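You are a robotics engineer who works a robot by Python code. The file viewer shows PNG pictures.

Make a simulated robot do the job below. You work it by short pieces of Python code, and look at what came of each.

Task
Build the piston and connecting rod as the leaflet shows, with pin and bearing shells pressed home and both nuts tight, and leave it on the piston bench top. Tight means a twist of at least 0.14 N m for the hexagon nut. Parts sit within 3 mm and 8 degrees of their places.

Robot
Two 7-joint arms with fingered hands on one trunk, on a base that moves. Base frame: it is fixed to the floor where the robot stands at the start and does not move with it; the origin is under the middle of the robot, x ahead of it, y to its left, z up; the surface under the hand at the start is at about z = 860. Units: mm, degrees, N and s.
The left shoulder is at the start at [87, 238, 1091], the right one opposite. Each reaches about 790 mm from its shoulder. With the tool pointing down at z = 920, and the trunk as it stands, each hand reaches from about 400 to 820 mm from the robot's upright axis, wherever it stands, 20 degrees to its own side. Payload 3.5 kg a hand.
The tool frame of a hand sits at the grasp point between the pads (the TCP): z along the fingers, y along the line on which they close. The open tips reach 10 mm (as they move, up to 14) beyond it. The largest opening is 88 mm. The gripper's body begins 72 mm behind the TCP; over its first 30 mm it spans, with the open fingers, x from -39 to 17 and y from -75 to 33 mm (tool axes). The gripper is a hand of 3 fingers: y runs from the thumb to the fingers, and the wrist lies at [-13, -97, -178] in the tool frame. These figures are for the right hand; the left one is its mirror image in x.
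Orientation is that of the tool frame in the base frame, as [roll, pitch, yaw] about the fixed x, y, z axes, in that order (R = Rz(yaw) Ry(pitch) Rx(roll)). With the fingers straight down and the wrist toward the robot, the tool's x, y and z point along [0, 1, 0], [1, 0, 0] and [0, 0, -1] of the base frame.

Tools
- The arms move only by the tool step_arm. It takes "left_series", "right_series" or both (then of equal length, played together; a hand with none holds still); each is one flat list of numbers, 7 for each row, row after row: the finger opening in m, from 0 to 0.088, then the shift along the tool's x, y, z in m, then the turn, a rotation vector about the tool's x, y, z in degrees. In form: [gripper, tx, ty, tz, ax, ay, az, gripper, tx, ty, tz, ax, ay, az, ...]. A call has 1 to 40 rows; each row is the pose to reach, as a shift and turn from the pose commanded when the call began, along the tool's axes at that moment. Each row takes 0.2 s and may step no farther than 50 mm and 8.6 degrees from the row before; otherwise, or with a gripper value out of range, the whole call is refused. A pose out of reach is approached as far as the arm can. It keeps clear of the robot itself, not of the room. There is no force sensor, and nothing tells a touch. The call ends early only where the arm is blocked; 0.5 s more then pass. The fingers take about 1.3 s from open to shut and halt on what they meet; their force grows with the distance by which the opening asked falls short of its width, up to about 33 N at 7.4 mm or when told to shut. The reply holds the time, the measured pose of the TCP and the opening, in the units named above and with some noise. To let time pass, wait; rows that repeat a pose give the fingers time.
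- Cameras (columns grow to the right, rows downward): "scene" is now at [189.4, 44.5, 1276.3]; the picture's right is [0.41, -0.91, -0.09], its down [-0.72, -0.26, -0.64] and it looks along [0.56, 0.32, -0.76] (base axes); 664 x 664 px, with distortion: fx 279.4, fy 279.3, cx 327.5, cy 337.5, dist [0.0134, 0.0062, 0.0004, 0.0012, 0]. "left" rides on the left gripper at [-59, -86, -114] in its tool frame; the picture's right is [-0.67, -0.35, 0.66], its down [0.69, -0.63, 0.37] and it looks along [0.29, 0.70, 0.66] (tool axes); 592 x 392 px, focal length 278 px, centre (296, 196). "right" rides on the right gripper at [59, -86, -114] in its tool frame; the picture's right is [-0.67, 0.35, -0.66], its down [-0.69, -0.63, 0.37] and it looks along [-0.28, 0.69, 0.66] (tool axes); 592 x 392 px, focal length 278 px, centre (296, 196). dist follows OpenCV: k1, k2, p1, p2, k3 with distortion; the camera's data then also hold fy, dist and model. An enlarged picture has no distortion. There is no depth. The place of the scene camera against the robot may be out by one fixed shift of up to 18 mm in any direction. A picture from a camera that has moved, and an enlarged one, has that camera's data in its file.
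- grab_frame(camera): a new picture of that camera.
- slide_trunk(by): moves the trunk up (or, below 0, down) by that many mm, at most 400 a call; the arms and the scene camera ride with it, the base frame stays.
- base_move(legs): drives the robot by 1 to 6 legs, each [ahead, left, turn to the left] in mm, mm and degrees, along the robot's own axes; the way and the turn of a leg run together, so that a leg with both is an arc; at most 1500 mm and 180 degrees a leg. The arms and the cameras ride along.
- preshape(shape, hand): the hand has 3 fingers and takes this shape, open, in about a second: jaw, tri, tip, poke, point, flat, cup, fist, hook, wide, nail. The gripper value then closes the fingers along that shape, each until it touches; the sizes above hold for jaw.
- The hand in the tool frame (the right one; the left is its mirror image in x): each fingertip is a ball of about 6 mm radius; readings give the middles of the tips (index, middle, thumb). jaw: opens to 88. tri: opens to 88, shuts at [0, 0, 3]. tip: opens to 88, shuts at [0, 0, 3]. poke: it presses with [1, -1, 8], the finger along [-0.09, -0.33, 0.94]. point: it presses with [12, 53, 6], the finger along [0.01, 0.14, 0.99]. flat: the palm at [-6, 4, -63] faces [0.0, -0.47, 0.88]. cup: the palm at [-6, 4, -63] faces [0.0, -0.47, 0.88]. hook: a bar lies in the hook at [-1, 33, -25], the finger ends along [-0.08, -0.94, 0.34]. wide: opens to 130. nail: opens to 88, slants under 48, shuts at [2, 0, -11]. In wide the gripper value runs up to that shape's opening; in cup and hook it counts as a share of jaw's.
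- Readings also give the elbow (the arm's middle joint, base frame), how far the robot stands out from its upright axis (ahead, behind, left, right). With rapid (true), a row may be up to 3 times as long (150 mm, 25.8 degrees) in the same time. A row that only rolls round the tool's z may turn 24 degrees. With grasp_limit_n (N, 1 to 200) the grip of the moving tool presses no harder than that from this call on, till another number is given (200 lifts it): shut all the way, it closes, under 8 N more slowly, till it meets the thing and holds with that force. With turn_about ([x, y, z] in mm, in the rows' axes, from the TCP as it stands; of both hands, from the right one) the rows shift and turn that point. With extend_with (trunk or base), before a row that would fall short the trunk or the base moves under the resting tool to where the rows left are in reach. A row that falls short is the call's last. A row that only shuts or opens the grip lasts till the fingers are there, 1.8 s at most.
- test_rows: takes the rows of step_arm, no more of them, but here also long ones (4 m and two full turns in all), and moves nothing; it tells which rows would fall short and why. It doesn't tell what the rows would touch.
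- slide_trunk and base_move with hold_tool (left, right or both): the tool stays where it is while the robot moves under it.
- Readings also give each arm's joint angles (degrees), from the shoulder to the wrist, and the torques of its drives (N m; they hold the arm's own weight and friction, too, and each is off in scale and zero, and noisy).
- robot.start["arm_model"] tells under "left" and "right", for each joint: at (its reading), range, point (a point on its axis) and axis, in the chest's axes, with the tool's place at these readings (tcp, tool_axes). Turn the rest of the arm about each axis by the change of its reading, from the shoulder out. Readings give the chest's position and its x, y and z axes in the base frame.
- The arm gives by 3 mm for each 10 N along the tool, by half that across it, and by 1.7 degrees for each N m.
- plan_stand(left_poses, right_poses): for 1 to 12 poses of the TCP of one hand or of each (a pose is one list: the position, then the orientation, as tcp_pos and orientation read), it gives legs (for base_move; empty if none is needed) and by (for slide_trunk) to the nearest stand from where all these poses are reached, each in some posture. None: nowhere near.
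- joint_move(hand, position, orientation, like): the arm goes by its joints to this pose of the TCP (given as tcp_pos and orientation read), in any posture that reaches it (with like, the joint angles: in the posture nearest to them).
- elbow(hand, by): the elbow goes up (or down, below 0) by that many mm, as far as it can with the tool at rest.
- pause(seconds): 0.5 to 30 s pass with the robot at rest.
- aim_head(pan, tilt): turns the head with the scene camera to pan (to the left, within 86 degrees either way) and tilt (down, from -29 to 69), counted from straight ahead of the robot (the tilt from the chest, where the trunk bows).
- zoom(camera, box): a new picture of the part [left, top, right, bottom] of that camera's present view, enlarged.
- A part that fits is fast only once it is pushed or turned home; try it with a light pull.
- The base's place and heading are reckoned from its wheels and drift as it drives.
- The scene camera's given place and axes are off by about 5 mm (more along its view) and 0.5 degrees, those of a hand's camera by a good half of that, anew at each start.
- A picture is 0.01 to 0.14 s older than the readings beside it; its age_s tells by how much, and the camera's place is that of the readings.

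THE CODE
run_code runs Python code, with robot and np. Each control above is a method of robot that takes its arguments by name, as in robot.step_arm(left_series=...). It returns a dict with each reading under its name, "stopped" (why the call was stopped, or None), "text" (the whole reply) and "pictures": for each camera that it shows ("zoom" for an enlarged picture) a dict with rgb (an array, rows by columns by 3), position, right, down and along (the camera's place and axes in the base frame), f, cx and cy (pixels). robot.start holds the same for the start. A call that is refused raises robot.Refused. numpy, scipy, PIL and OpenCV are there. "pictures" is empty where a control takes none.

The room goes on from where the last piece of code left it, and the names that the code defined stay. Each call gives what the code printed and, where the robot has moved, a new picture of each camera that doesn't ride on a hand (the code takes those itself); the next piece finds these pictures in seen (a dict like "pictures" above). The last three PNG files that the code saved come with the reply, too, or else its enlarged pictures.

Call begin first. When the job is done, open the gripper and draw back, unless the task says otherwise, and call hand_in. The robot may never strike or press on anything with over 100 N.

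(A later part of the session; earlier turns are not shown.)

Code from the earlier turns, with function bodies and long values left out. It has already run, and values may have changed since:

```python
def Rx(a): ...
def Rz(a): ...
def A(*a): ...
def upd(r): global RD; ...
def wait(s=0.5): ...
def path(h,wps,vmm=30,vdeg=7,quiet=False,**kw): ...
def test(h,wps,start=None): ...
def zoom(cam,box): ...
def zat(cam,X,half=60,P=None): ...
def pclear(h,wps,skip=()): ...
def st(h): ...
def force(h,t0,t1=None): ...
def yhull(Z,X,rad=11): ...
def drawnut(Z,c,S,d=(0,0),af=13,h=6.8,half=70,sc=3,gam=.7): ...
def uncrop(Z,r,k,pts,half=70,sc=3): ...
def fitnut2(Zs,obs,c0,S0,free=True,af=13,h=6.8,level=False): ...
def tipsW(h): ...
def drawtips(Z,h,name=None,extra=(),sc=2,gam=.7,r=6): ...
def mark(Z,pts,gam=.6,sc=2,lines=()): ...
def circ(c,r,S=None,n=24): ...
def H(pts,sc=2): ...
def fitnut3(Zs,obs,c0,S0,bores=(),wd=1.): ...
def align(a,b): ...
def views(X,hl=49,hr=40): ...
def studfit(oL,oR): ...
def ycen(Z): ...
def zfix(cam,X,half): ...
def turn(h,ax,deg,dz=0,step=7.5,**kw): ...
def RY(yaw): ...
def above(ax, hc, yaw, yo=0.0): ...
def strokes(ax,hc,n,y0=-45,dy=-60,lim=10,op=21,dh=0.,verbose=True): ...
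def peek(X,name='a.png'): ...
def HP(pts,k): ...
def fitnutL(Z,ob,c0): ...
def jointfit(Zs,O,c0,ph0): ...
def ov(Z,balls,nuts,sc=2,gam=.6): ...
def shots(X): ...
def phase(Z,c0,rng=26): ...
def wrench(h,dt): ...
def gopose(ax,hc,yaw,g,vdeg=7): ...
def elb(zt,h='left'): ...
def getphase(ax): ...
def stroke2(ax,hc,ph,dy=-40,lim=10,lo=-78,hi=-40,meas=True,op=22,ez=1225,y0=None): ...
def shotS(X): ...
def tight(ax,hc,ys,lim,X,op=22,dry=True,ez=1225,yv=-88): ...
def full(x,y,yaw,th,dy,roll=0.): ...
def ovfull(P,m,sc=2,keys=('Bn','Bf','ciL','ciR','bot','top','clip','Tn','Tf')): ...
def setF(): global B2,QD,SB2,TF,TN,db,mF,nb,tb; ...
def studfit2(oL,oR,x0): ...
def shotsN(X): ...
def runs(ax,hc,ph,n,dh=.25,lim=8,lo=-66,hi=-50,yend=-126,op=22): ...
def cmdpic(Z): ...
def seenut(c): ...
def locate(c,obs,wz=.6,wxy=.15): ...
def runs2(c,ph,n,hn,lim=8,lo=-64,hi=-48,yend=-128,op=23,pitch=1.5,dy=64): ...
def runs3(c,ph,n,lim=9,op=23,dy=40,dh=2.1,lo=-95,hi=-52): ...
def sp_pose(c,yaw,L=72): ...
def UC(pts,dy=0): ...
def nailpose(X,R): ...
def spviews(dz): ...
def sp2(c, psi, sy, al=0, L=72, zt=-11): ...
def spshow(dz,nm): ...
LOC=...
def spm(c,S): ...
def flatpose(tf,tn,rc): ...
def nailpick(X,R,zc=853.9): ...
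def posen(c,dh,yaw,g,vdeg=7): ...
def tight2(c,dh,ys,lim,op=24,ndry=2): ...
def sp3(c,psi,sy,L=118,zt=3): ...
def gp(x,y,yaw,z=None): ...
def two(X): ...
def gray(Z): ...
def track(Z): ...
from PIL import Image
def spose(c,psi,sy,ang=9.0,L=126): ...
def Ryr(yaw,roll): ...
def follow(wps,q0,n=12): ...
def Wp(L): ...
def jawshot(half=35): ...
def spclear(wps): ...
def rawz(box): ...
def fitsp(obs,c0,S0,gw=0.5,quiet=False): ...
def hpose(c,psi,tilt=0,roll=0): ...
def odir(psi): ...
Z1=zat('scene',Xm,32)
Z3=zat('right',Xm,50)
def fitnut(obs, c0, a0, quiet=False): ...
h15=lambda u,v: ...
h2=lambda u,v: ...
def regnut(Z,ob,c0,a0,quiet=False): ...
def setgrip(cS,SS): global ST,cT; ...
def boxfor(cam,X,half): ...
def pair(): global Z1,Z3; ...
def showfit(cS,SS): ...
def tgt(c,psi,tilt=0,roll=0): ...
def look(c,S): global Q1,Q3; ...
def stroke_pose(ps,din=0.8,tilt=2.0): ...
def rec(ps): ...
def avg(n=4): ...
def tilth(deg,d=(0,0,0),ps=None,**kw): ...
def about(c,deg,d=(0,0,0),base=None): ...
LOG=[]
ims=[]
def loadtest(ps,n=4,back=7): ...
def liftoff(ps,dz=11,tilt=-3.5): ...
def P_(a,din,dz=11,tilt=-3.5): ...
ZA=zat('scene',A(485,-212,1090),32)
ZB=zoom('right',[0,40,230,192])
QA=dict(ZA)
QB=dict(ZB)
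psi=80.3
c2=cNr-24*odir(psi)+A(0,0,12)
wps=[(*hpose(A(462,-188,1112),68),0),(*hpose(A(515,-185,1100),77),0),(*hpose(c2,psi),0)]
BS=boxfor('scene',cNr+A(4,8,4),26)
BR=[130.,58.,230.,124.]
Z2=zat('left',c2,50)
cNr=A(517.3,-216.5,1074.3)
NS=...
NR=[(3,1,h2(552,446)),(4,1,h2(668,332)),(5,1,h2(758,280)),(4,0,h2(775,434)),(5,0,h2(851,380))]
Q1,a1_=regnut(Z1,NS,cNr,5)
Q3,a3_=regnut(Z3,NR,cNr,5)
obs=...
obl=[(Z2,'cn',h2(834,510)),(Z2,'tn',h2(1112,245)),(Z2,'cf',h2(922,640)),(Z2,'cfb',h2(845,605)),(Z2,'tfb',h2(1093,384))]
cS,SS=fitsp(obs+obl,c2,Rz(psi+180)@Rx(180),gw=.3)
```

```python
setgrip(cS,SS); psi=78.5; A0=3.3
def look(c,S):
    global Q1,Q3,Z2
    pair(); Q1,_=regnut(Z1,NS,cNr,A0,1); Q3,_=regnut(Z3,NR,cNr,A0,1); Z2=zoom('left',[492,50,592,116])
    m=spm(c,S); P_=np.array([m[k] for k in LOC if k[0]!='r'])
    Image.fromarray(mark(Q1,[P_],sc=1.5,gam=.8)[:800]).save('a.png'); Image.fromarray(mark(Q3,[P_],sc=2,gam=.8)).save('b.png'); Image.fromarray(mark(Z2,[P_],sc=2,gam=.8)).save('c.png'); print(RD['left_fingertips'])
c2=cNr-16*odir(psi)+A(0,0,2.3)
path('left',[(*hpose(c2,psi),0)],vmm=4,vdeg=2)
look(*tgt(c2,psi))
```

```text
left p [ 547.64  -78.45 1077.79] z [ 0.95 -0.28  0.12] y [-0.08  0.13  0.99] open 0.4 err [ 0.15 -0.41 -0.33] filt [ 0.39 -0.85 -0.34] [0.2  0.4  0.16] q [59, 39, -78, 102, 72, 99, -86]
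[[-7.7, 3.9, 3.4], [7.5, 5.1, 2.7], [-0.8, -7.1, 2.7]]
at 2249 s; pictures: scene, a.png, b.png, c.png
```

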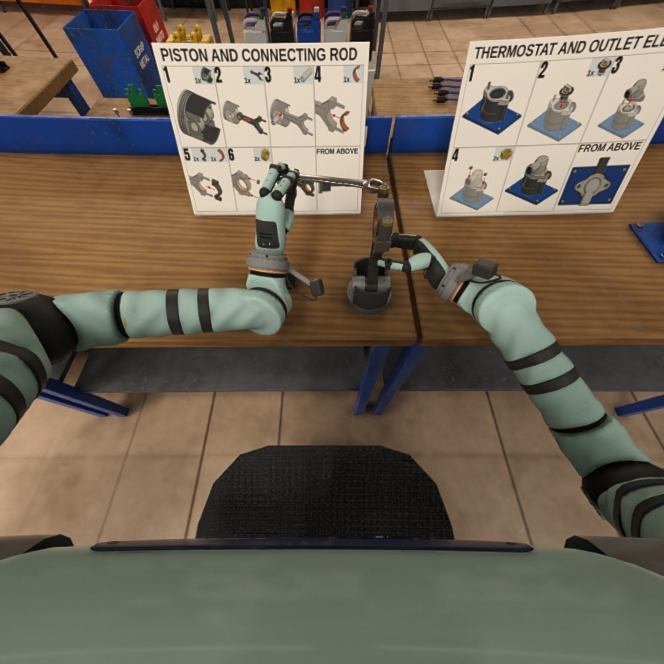

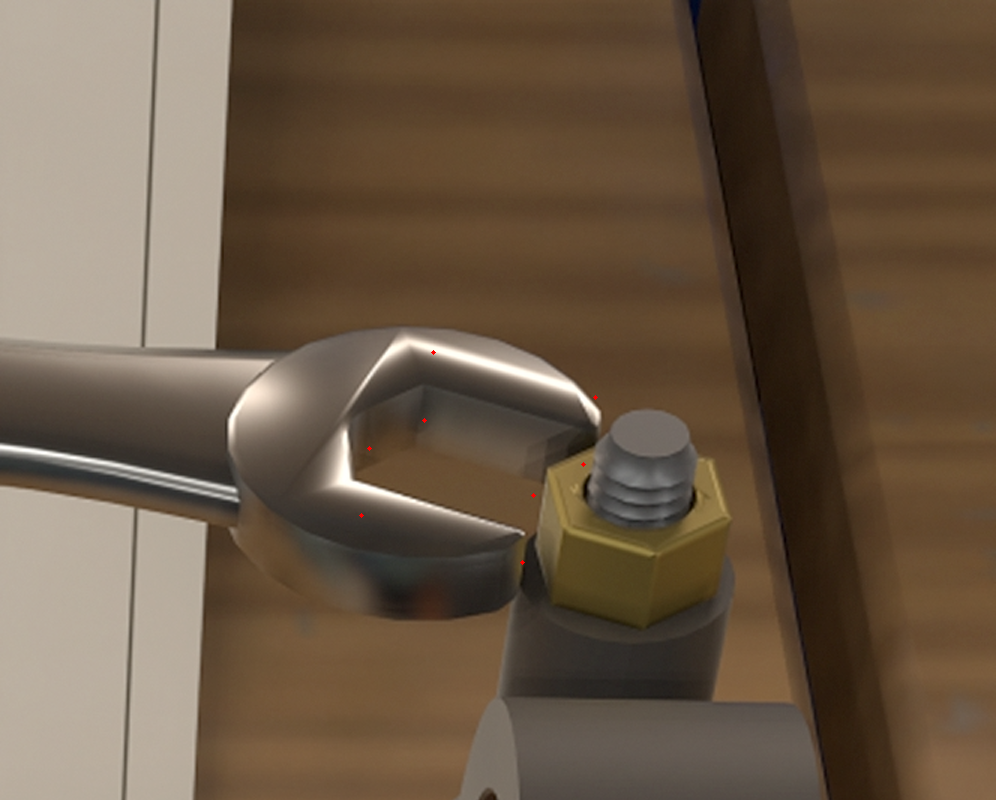

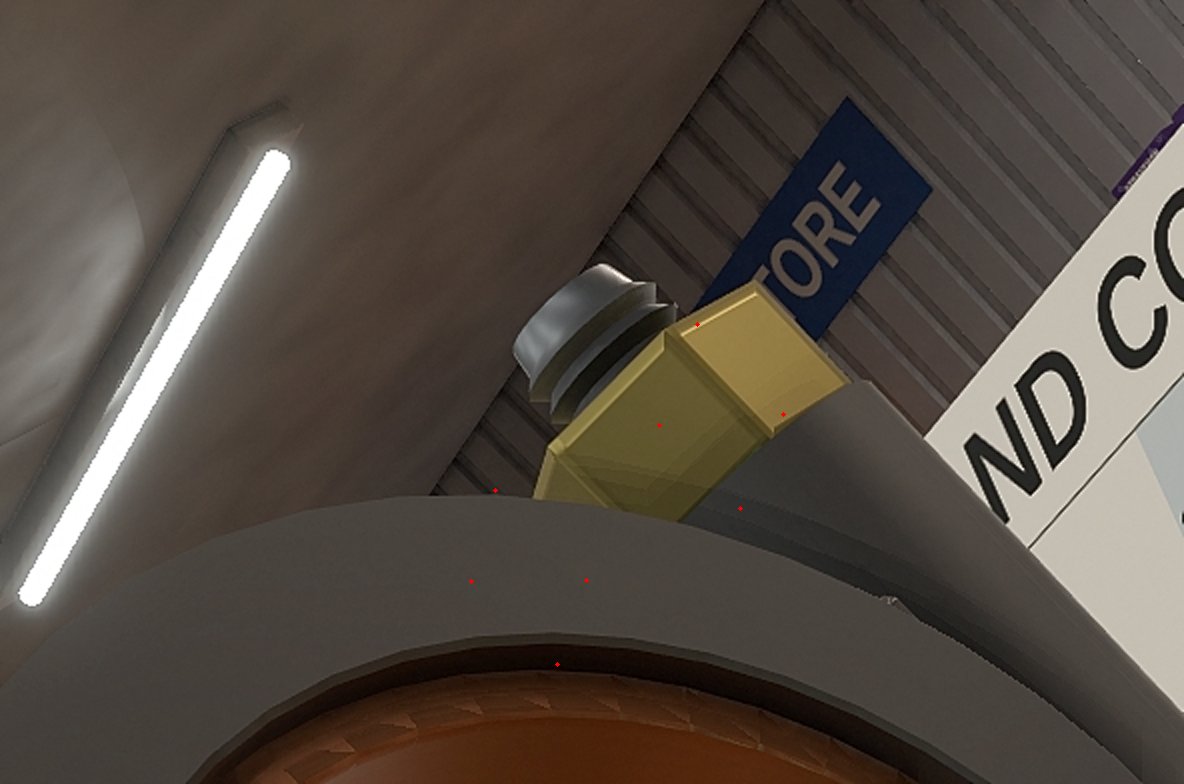

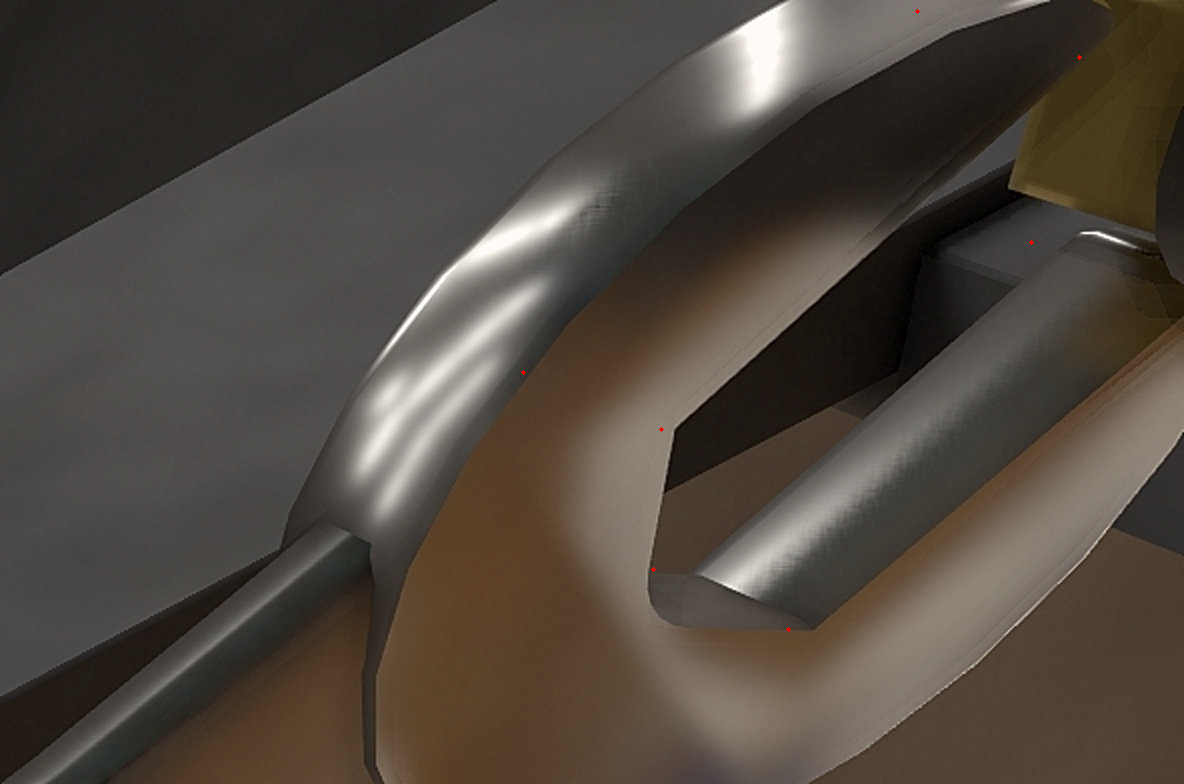

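```python
obs=[(Q1,'cnb',h15(352,481)),(Q1,'cfb',h15(424,384)),(Q1,'tnb',h15(524,533)),(Q1,'tfb',h15(597,428))]
obl=[(Z2,'cn',h2(676,428)),(Z2,'tn',h2(1110,22)),(Z2,'cf',h2(815,630)),(Z2,'cfb',h2(695,574)),(Z2,'tfb',h2(1078,235))]
cS,SS=fitsp(obs+obl,c2,Rz(psi+180)@Rx(180),gw=.3); showfit(cS,SS); print((cS-c2).round(1))
assert np.linalg.norm(cS-c2)<3.5
setgrip(cS,SS); t0R=np.array(RD['right_joint torques'])
cP=cNr+A(0,0,2.4)
path('left',[(*hpose(cP-15.5*odir(psi),psi),0),(*hpose(cP-9*odir(psi),psi),0)],vmm=2.5,vdeg=2)
look(*tgt(cP-9*odir(psi),psi)); print(force('right',t0R).round(1))
```

```text
rms 0.26 c [ 523.  -201.5 1074.9] shank [-0.2  -0.98 -0.01] normal [-0.02  0.02 -1.  ] in tool [-124.   -16.8   10.3] grip err [ 0.6  0.8 -0.2]
rel [ 5.7 15.   0.6] psi 78.2 pitch -0.7 roll 1.2
[-1.4  0.6 -1.7]
left p [ 544.9  -84.9 1077.7] z [ 0.95 -0.28  0.15] y [-0.11  0.15  0.98] open 0.6 err [-0.45 -0.12 -1.01] filt [ 0.05 -0.56 -0.61] [ 0.18 -0.05 -0.16] q [59, 37, -77, 101, 69, 100, -86]
[[-7.7, 3.9, 3.4], [7.5, 5.1, 2.7], [0.2, -6.5, 2.5]]
[-0.7 -0.7  0.4]
at 2250 s; pictures: scene, a.png, b.png, c.png
```

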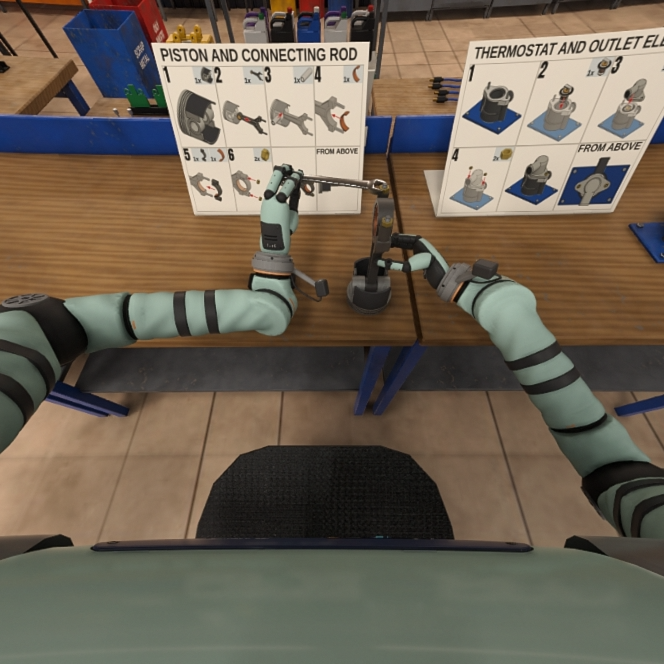

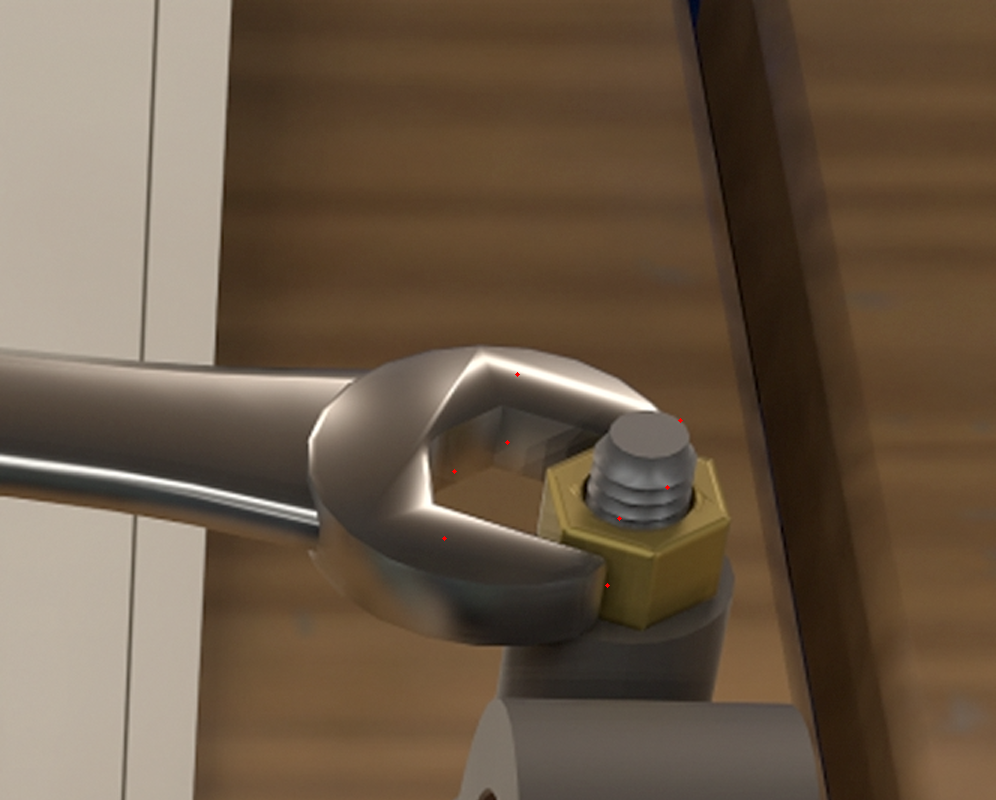

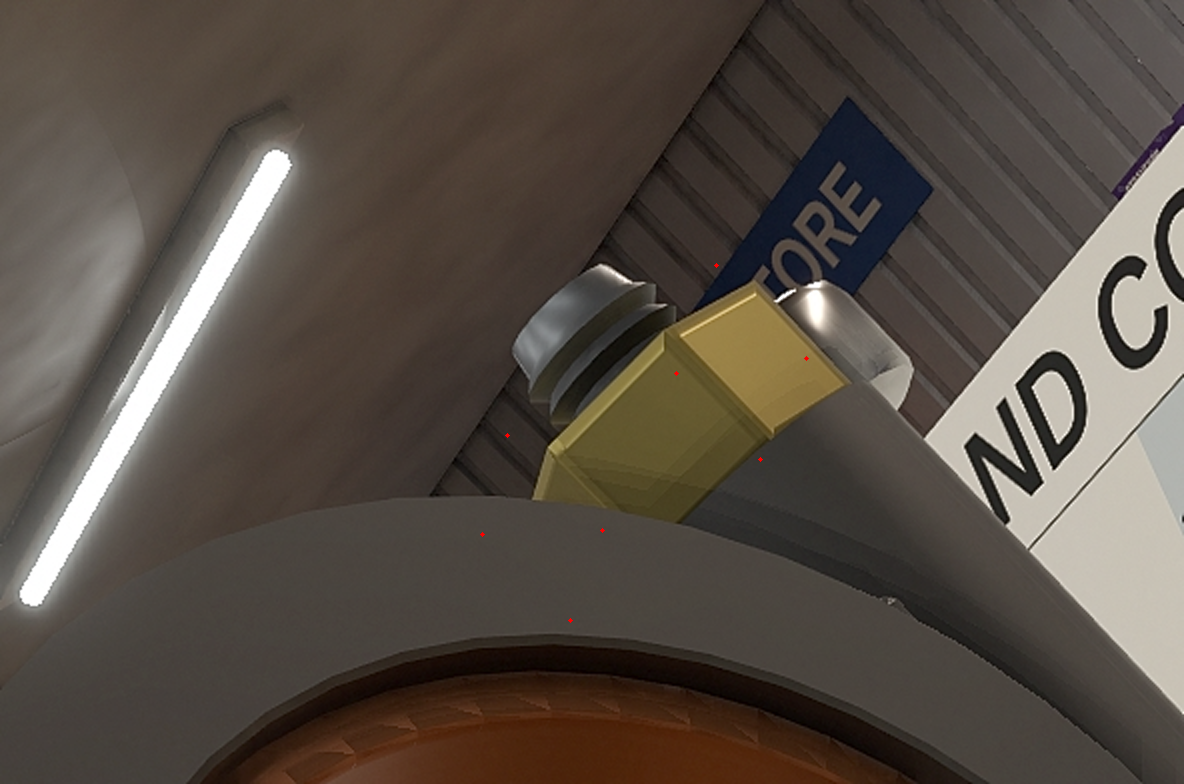

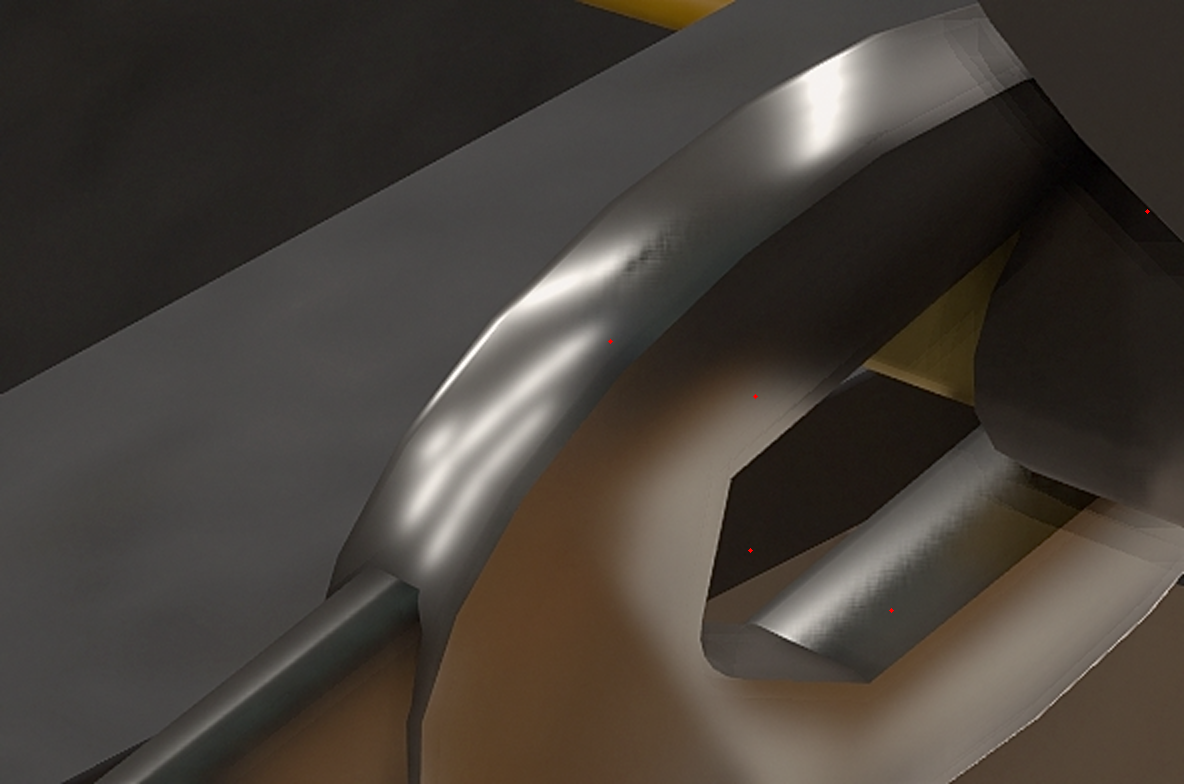

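```python
path('left',[(*hpose(cP-0.5*odir(psi),psi),0)],vmm=2,vdeg=2)
look(*tgt(cP-.5*odir(psi),psi)); print(force('right',t0R).round(1))
```

```text
left p [ 541.34  -92.4  1078.45] z [ 0.95 -0.28  0.15] y [-0.11  0.15  0.98] open 0.7 err [ 0.7  -0.27  1.49] filt [ 0.28 -0.46  0.13] [ 0.18 -0.05 -0.16] q [59, 36, -77, 101, 69, 99, -88]
[[-7.0, 3.5, 3.9], [7.3, 6.1, 3.8], [0.2, -6.5, 2.5]]
[0.5 0.  0.2]
at 2251 s; pictures: scene, a.png, b.png, c.png
```

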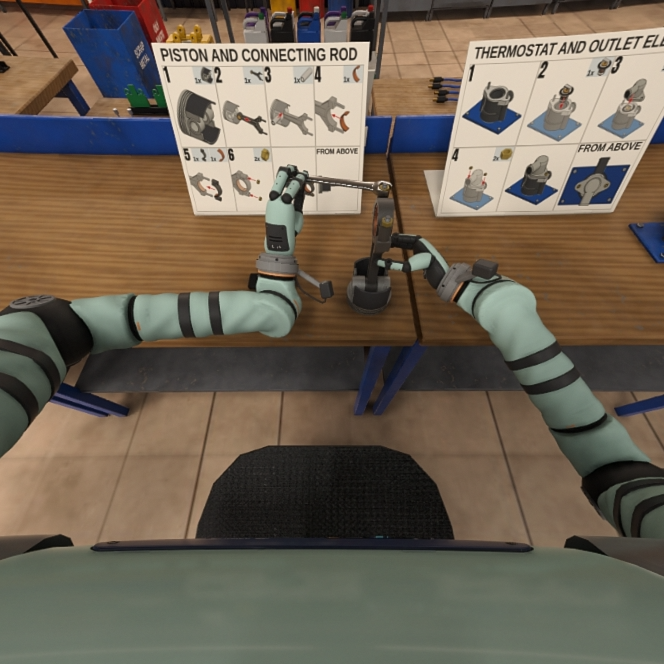

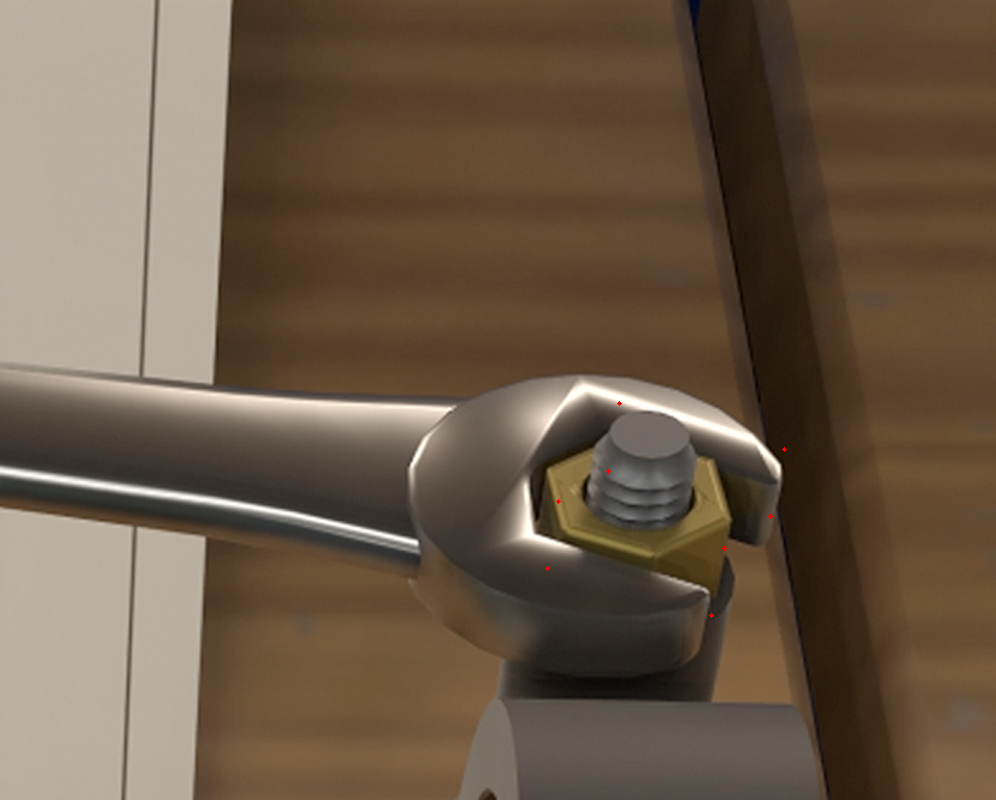

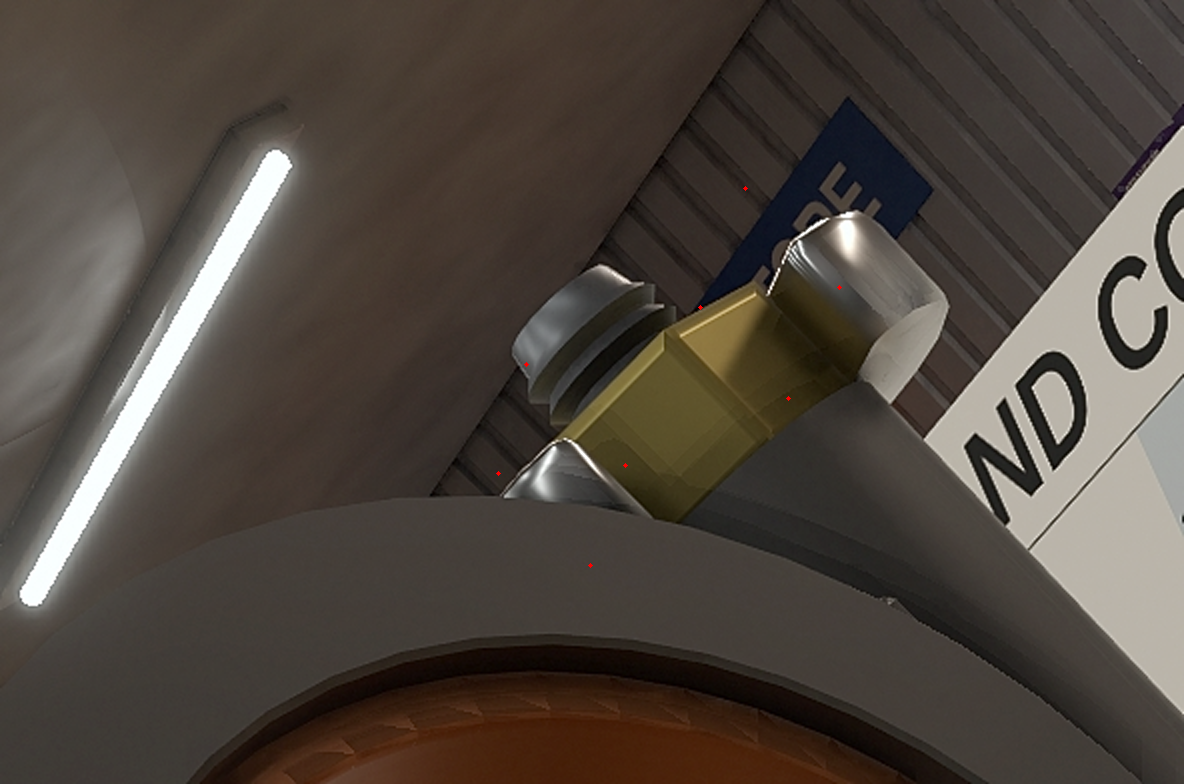

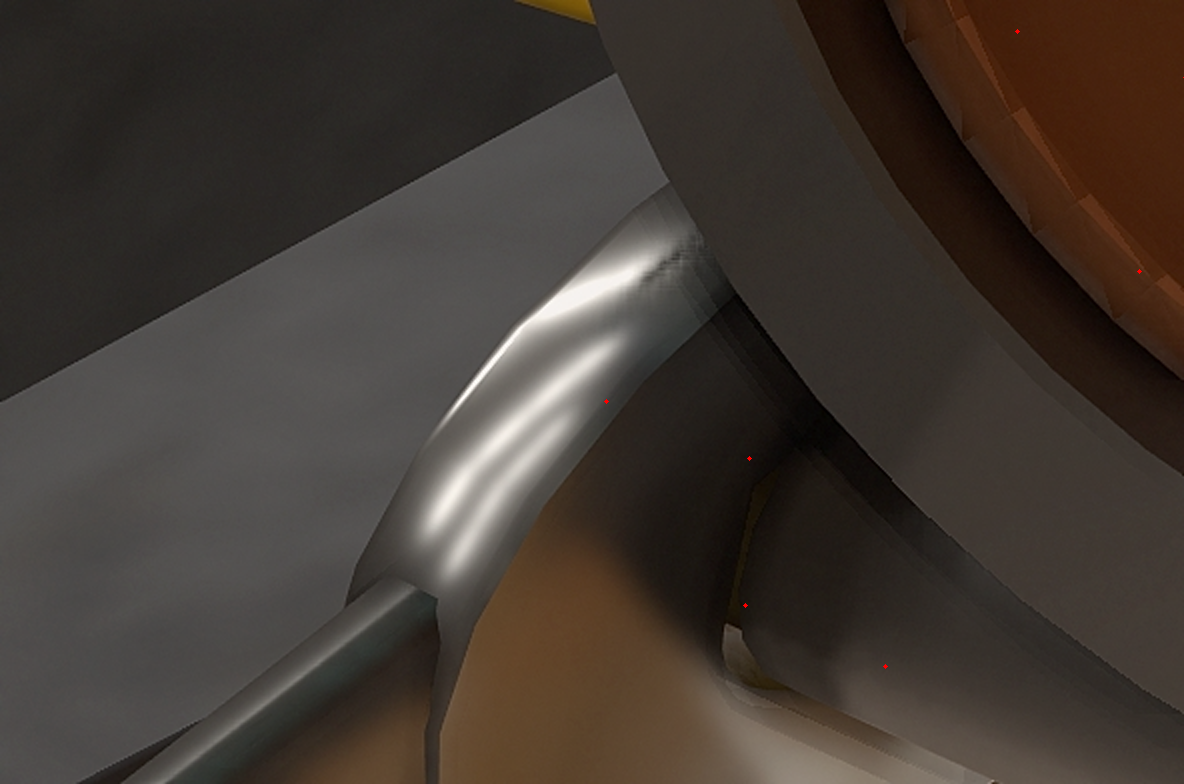

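```python
cP=cNr+A(0,0,1.5)
def stroke_pose(ps,din=0.4,tilt=2.0):
    return hpose(cP-din*odir(ps)+A(0,0,-126*np.sin(np.radians(tilt))),ps,tilt)
def rec(ps):
    tl=np.array(RD['left_joint torques']); tr=np.array(RD['right_joint torques']); wait(.5)
    tl=(tl+np.array(RD['left_joint torques']))/2; tr=(tr+np.array(RD['right_joint torques']))/2
    pair(); LOG.append(dict(ps=ps,tl=tl,tr=tr,Z1=Z1,Z3=Z3,q=np.array(RD['left_joint angles'])))
    print(round(ps,1),'R',wrench('right',tr-t0R).round(2),RD['left_fingertips'])
    ims.append(np.concatenate([mark(Z1,[],sc=.7,gam=.8)[100:430,:460],mark(Z3,[],sc=.785,gam=.8)[:,:460]],0))
path('left',[(*stroke_pose(psi),0)],vmm=2,vdeg=1.5,quiet=True)
t0L,t0R=avg(3); LOG=[]; ims=[]
for ps in (psi-7,psi-14,psi-21,psi-28):
    path('left',[(*stroke_pose(ps),0)],vmm=3.5,vdeg=1.6,quiet=True); rec(ps)
    if np.linalg.norm(force('right',t0R,LOG[-1]['tr'])[:2])>5: break
Image.fromarray(np.concatenate(ims,1)).save('a.png')
```

```text
71.5 R [-2.58  0.12 -0.25 -0.01 -0.   -0.01] [[-8.2, 4.2, 4.0], [7.4, 5.2, 3.1], [0.2, -6.5, 2.5]]
64.5 R [-3.06 -0.2  -0.56 -0.01 -0.01  0.04] [[-8.2, 4.2, 4.0], [7.4, 5.2, 3.1], [-1.4, -7.2, 2.2]]
57.5 R [-3.64 -0.12 -0.62 -0.02 -0.03 -0.  ] [[-8.2, 4.2, 4.0], [7.4, 5.2, 3.1], [-1.4, -7.2, 2.2]]
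50.5 R [-2.27  1.33 -0.9  -0.    0.    0.14] [[-8.2, 4.2, 4.0], [7.4, 5.2, 3.1], [-1.4, -7.2, 2.2]]
at 2260 s; pictures: scene, a.png
```

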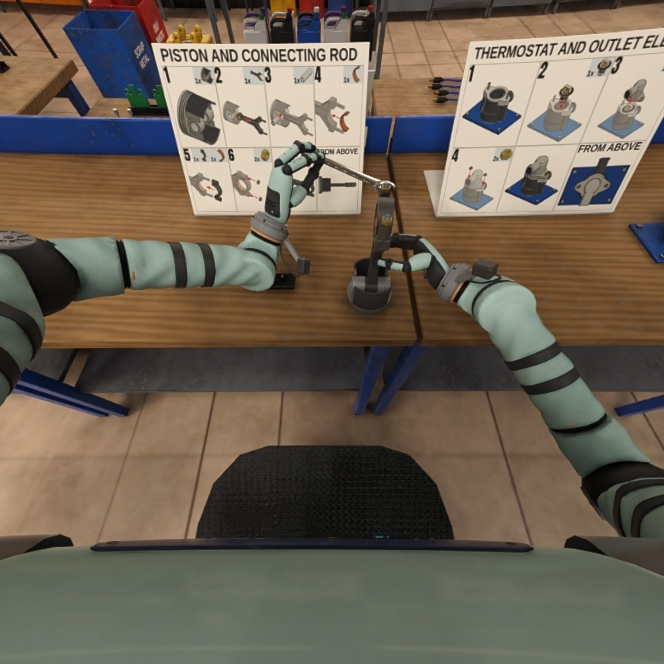

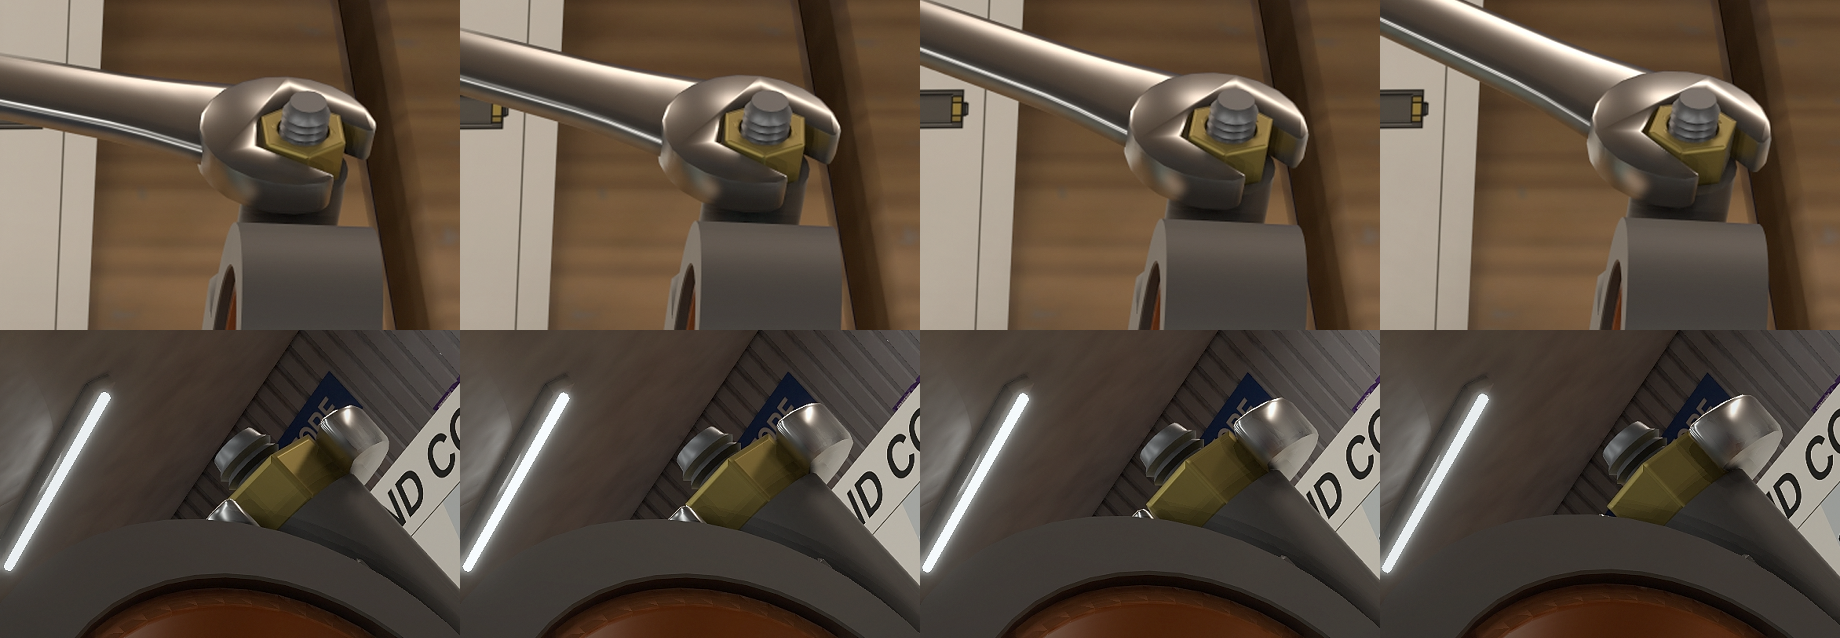

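```python
ims=[]
print(pclear('left',[(*stroke_pose(a),0) for a in (43,36,29,20)]))
for ps in (psi-35,psi-42,psi-49,psi-56):
    path('left',[(*stroke_pose(ps),0)],vmm=3.5,vdeg=1.6,quiet=True); rec(ps)
    if np.linalg.norm(force('right',t0R,LOG[-1]['tr'])[:2])>5: break
Image.fromarray(np.concatenate(ims,1)).save('a.png'); st('left'); st('right')
```

```text
(22.3, 'holder')
43.5 R [-3.8   1.17 -0.61 -0.03 -0.03 -0.06] [[-8.2, 4.2, 4.0], [7.4, 5.2, 3.1], [-1.4, -7.2, 2.2]]
36.5 R [-3.46  1.52 -0.4  -0.03 -0.05  0.12] [[-8.8, 4.5, 4.2], [7.4, 5.2, 3.1], [0.5, -7.7, 2.0]]
29.5 R [-1.52  2.9  -0.83 -0.01 -0.02  0.23] [[-8.8, 4.5, 4.2], [7.4, 5.2, 3.1], [0.5, -7.7, 2.0]]
22.5 R [-1.31  3.   -1.18 -0.02 -0.03  0.22] [[-8.8, 4.5, 4.2], [7.4, 5.2, 3.1], [-0.6, -6.9, 1.7]]
left p [ 634.2  -166.76 1076.87] z [ 0.3  -0.94  0.14] y [0.04 0.15 0.99] open 0.0 err [ 1.23 -0.03 -0.52] filt [ 0.58 -0.15 -0.55] [ 0.27  0.2  -0.01] q [81, 17, -102, 34, 51, 98, 9]
right p [ 483.1  -221.81  983.37] z [ 0.05  1.   -0.03] y [ 1.   -0.05 -0.03] open 19.7 err [ 2.03 -3.97 -0.3 ] filt [ 1.18 -3.06 -0.42] [ 0.01  0.06 -0.41] q [15, 33, -15, 112, 92, -33, 53]
at 2268 s; pictures: scene, a.png
```

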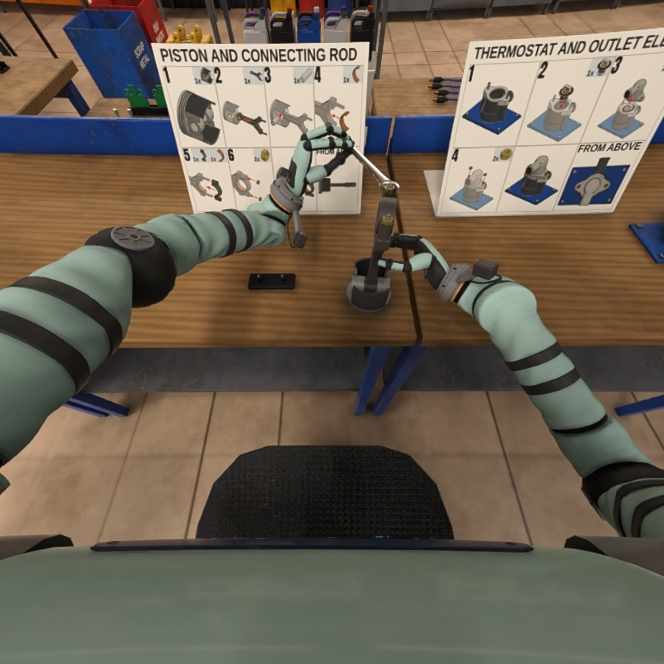

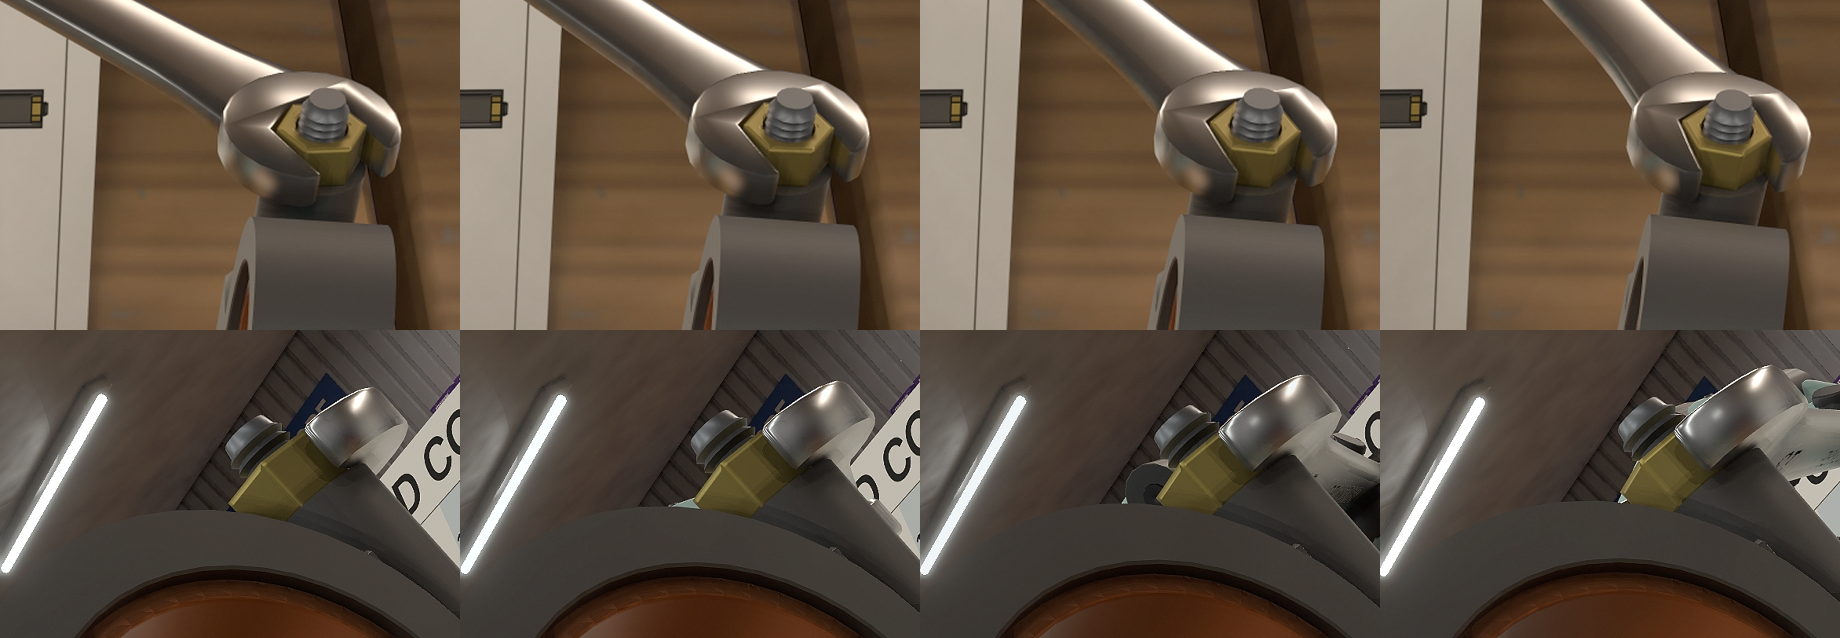

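```python
ps=psi-56
LT3=loadtest(ps,4,8); print(RD['left_fingertips']); st('left'); st('right')
Image.fromarray(mark(zat('scene',A(480,-215,960),75),[],sc=1.3,gam=.7)).save('b.png')
```

```text
L loaded-unl [ 1.88 -0.91 -0.57  0.   -0.   -0.06] R [-2.95  2.28 -0.44 -0.02 -0.02 -0.06]
dL [ 0.62 -0.36 -1.08 -0.37  0.15 -0.18 -0.02] dR [-0.25 -0.46 -1.44  1.02  0.09 -0.48 -0.1 ]
[[-7.9, 4.8, 2.7], [8.2, 4.5, 3.4], [0.1, -7.0, 1.8]]
left p [ 627.58 -152.87 1076.74] z [ 0.41 -0.9   0.14] y [0.02 0.16 0.99] open 0.7 err [ 1.03 -0.12 -0.82] filt [ 0.91 -0.07 -0.68] [ 0.24  0.23 -0.31] q [81, 25, -101, 51, 57, 94, -4]
right p [ 482.62 -221.7   983.5 ] z [ 0.04  1.   -0.03] y [ 1.   -0.04 -0.03] open 20.1 err [-0.38 -2.71  0.  ] filt [ 0.71 -2.95 -0.29] [ 0.06 -0.03 -0.11] q [15, 33, -15, 112, 92, -33, 53]
at 2274 s; pictures: scene, a.png, b.png
```

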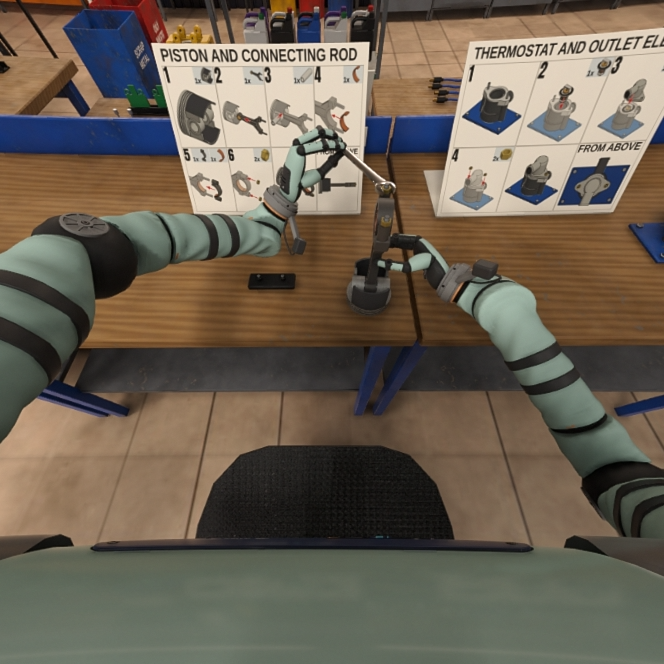

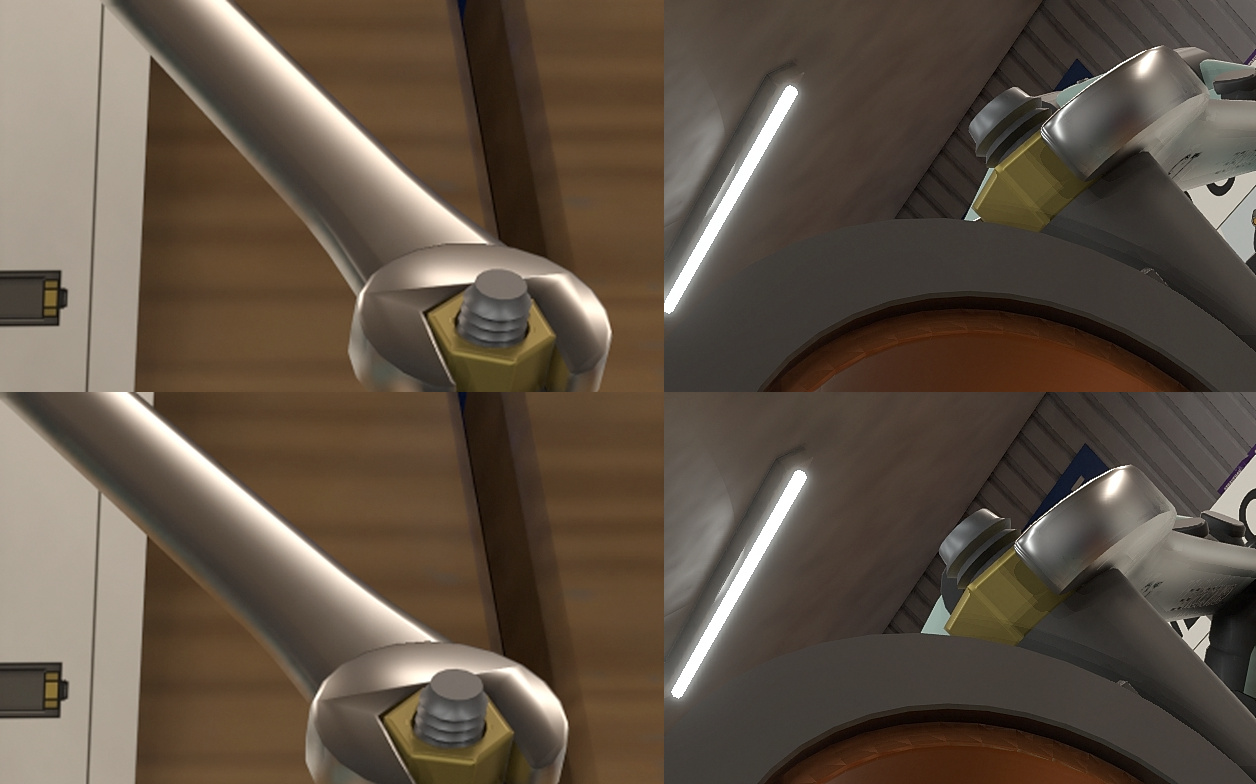

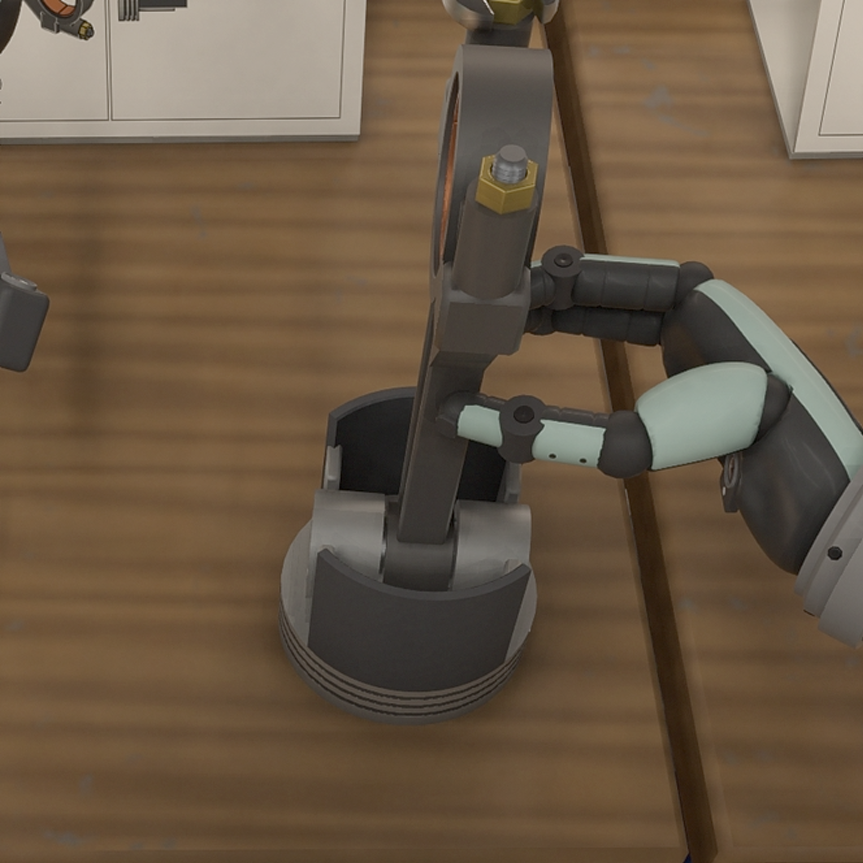

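```python
ps=30.5; cP=cP+A(.5,-1,0)
wps=[(*stroke_pose(ps,.4,1),0),(*hpose(cP-20*odir(ps)+A(0,0,1),ps),0)]
print(pclear('left',wps)); path('left',wps,vmm=2.5,vdeg=1.2)
look(*tgt(cP-20*odir(ps),ps))
```

```text
(22.8, 'holder')
left p [ 645.84 -147.46 1077.68] z [ 0.43 -0.89  0.15] y [0.04 0.18 0.98] open 0.1 err [ 0.58 -2.29 -0.81] filt [ 0.79 -0.86 -0.73] [ 0.08 -0.16 -0.16] q [80, 23, -100, 45, 58, 93, 0]
[[-7.9, 2.9, 2.6], [6.2, 5.1, 3.0], [-1.1, -7.5, 2.4]]
at 2276 s; pictures: scene, a.png, b.png, c.png
```

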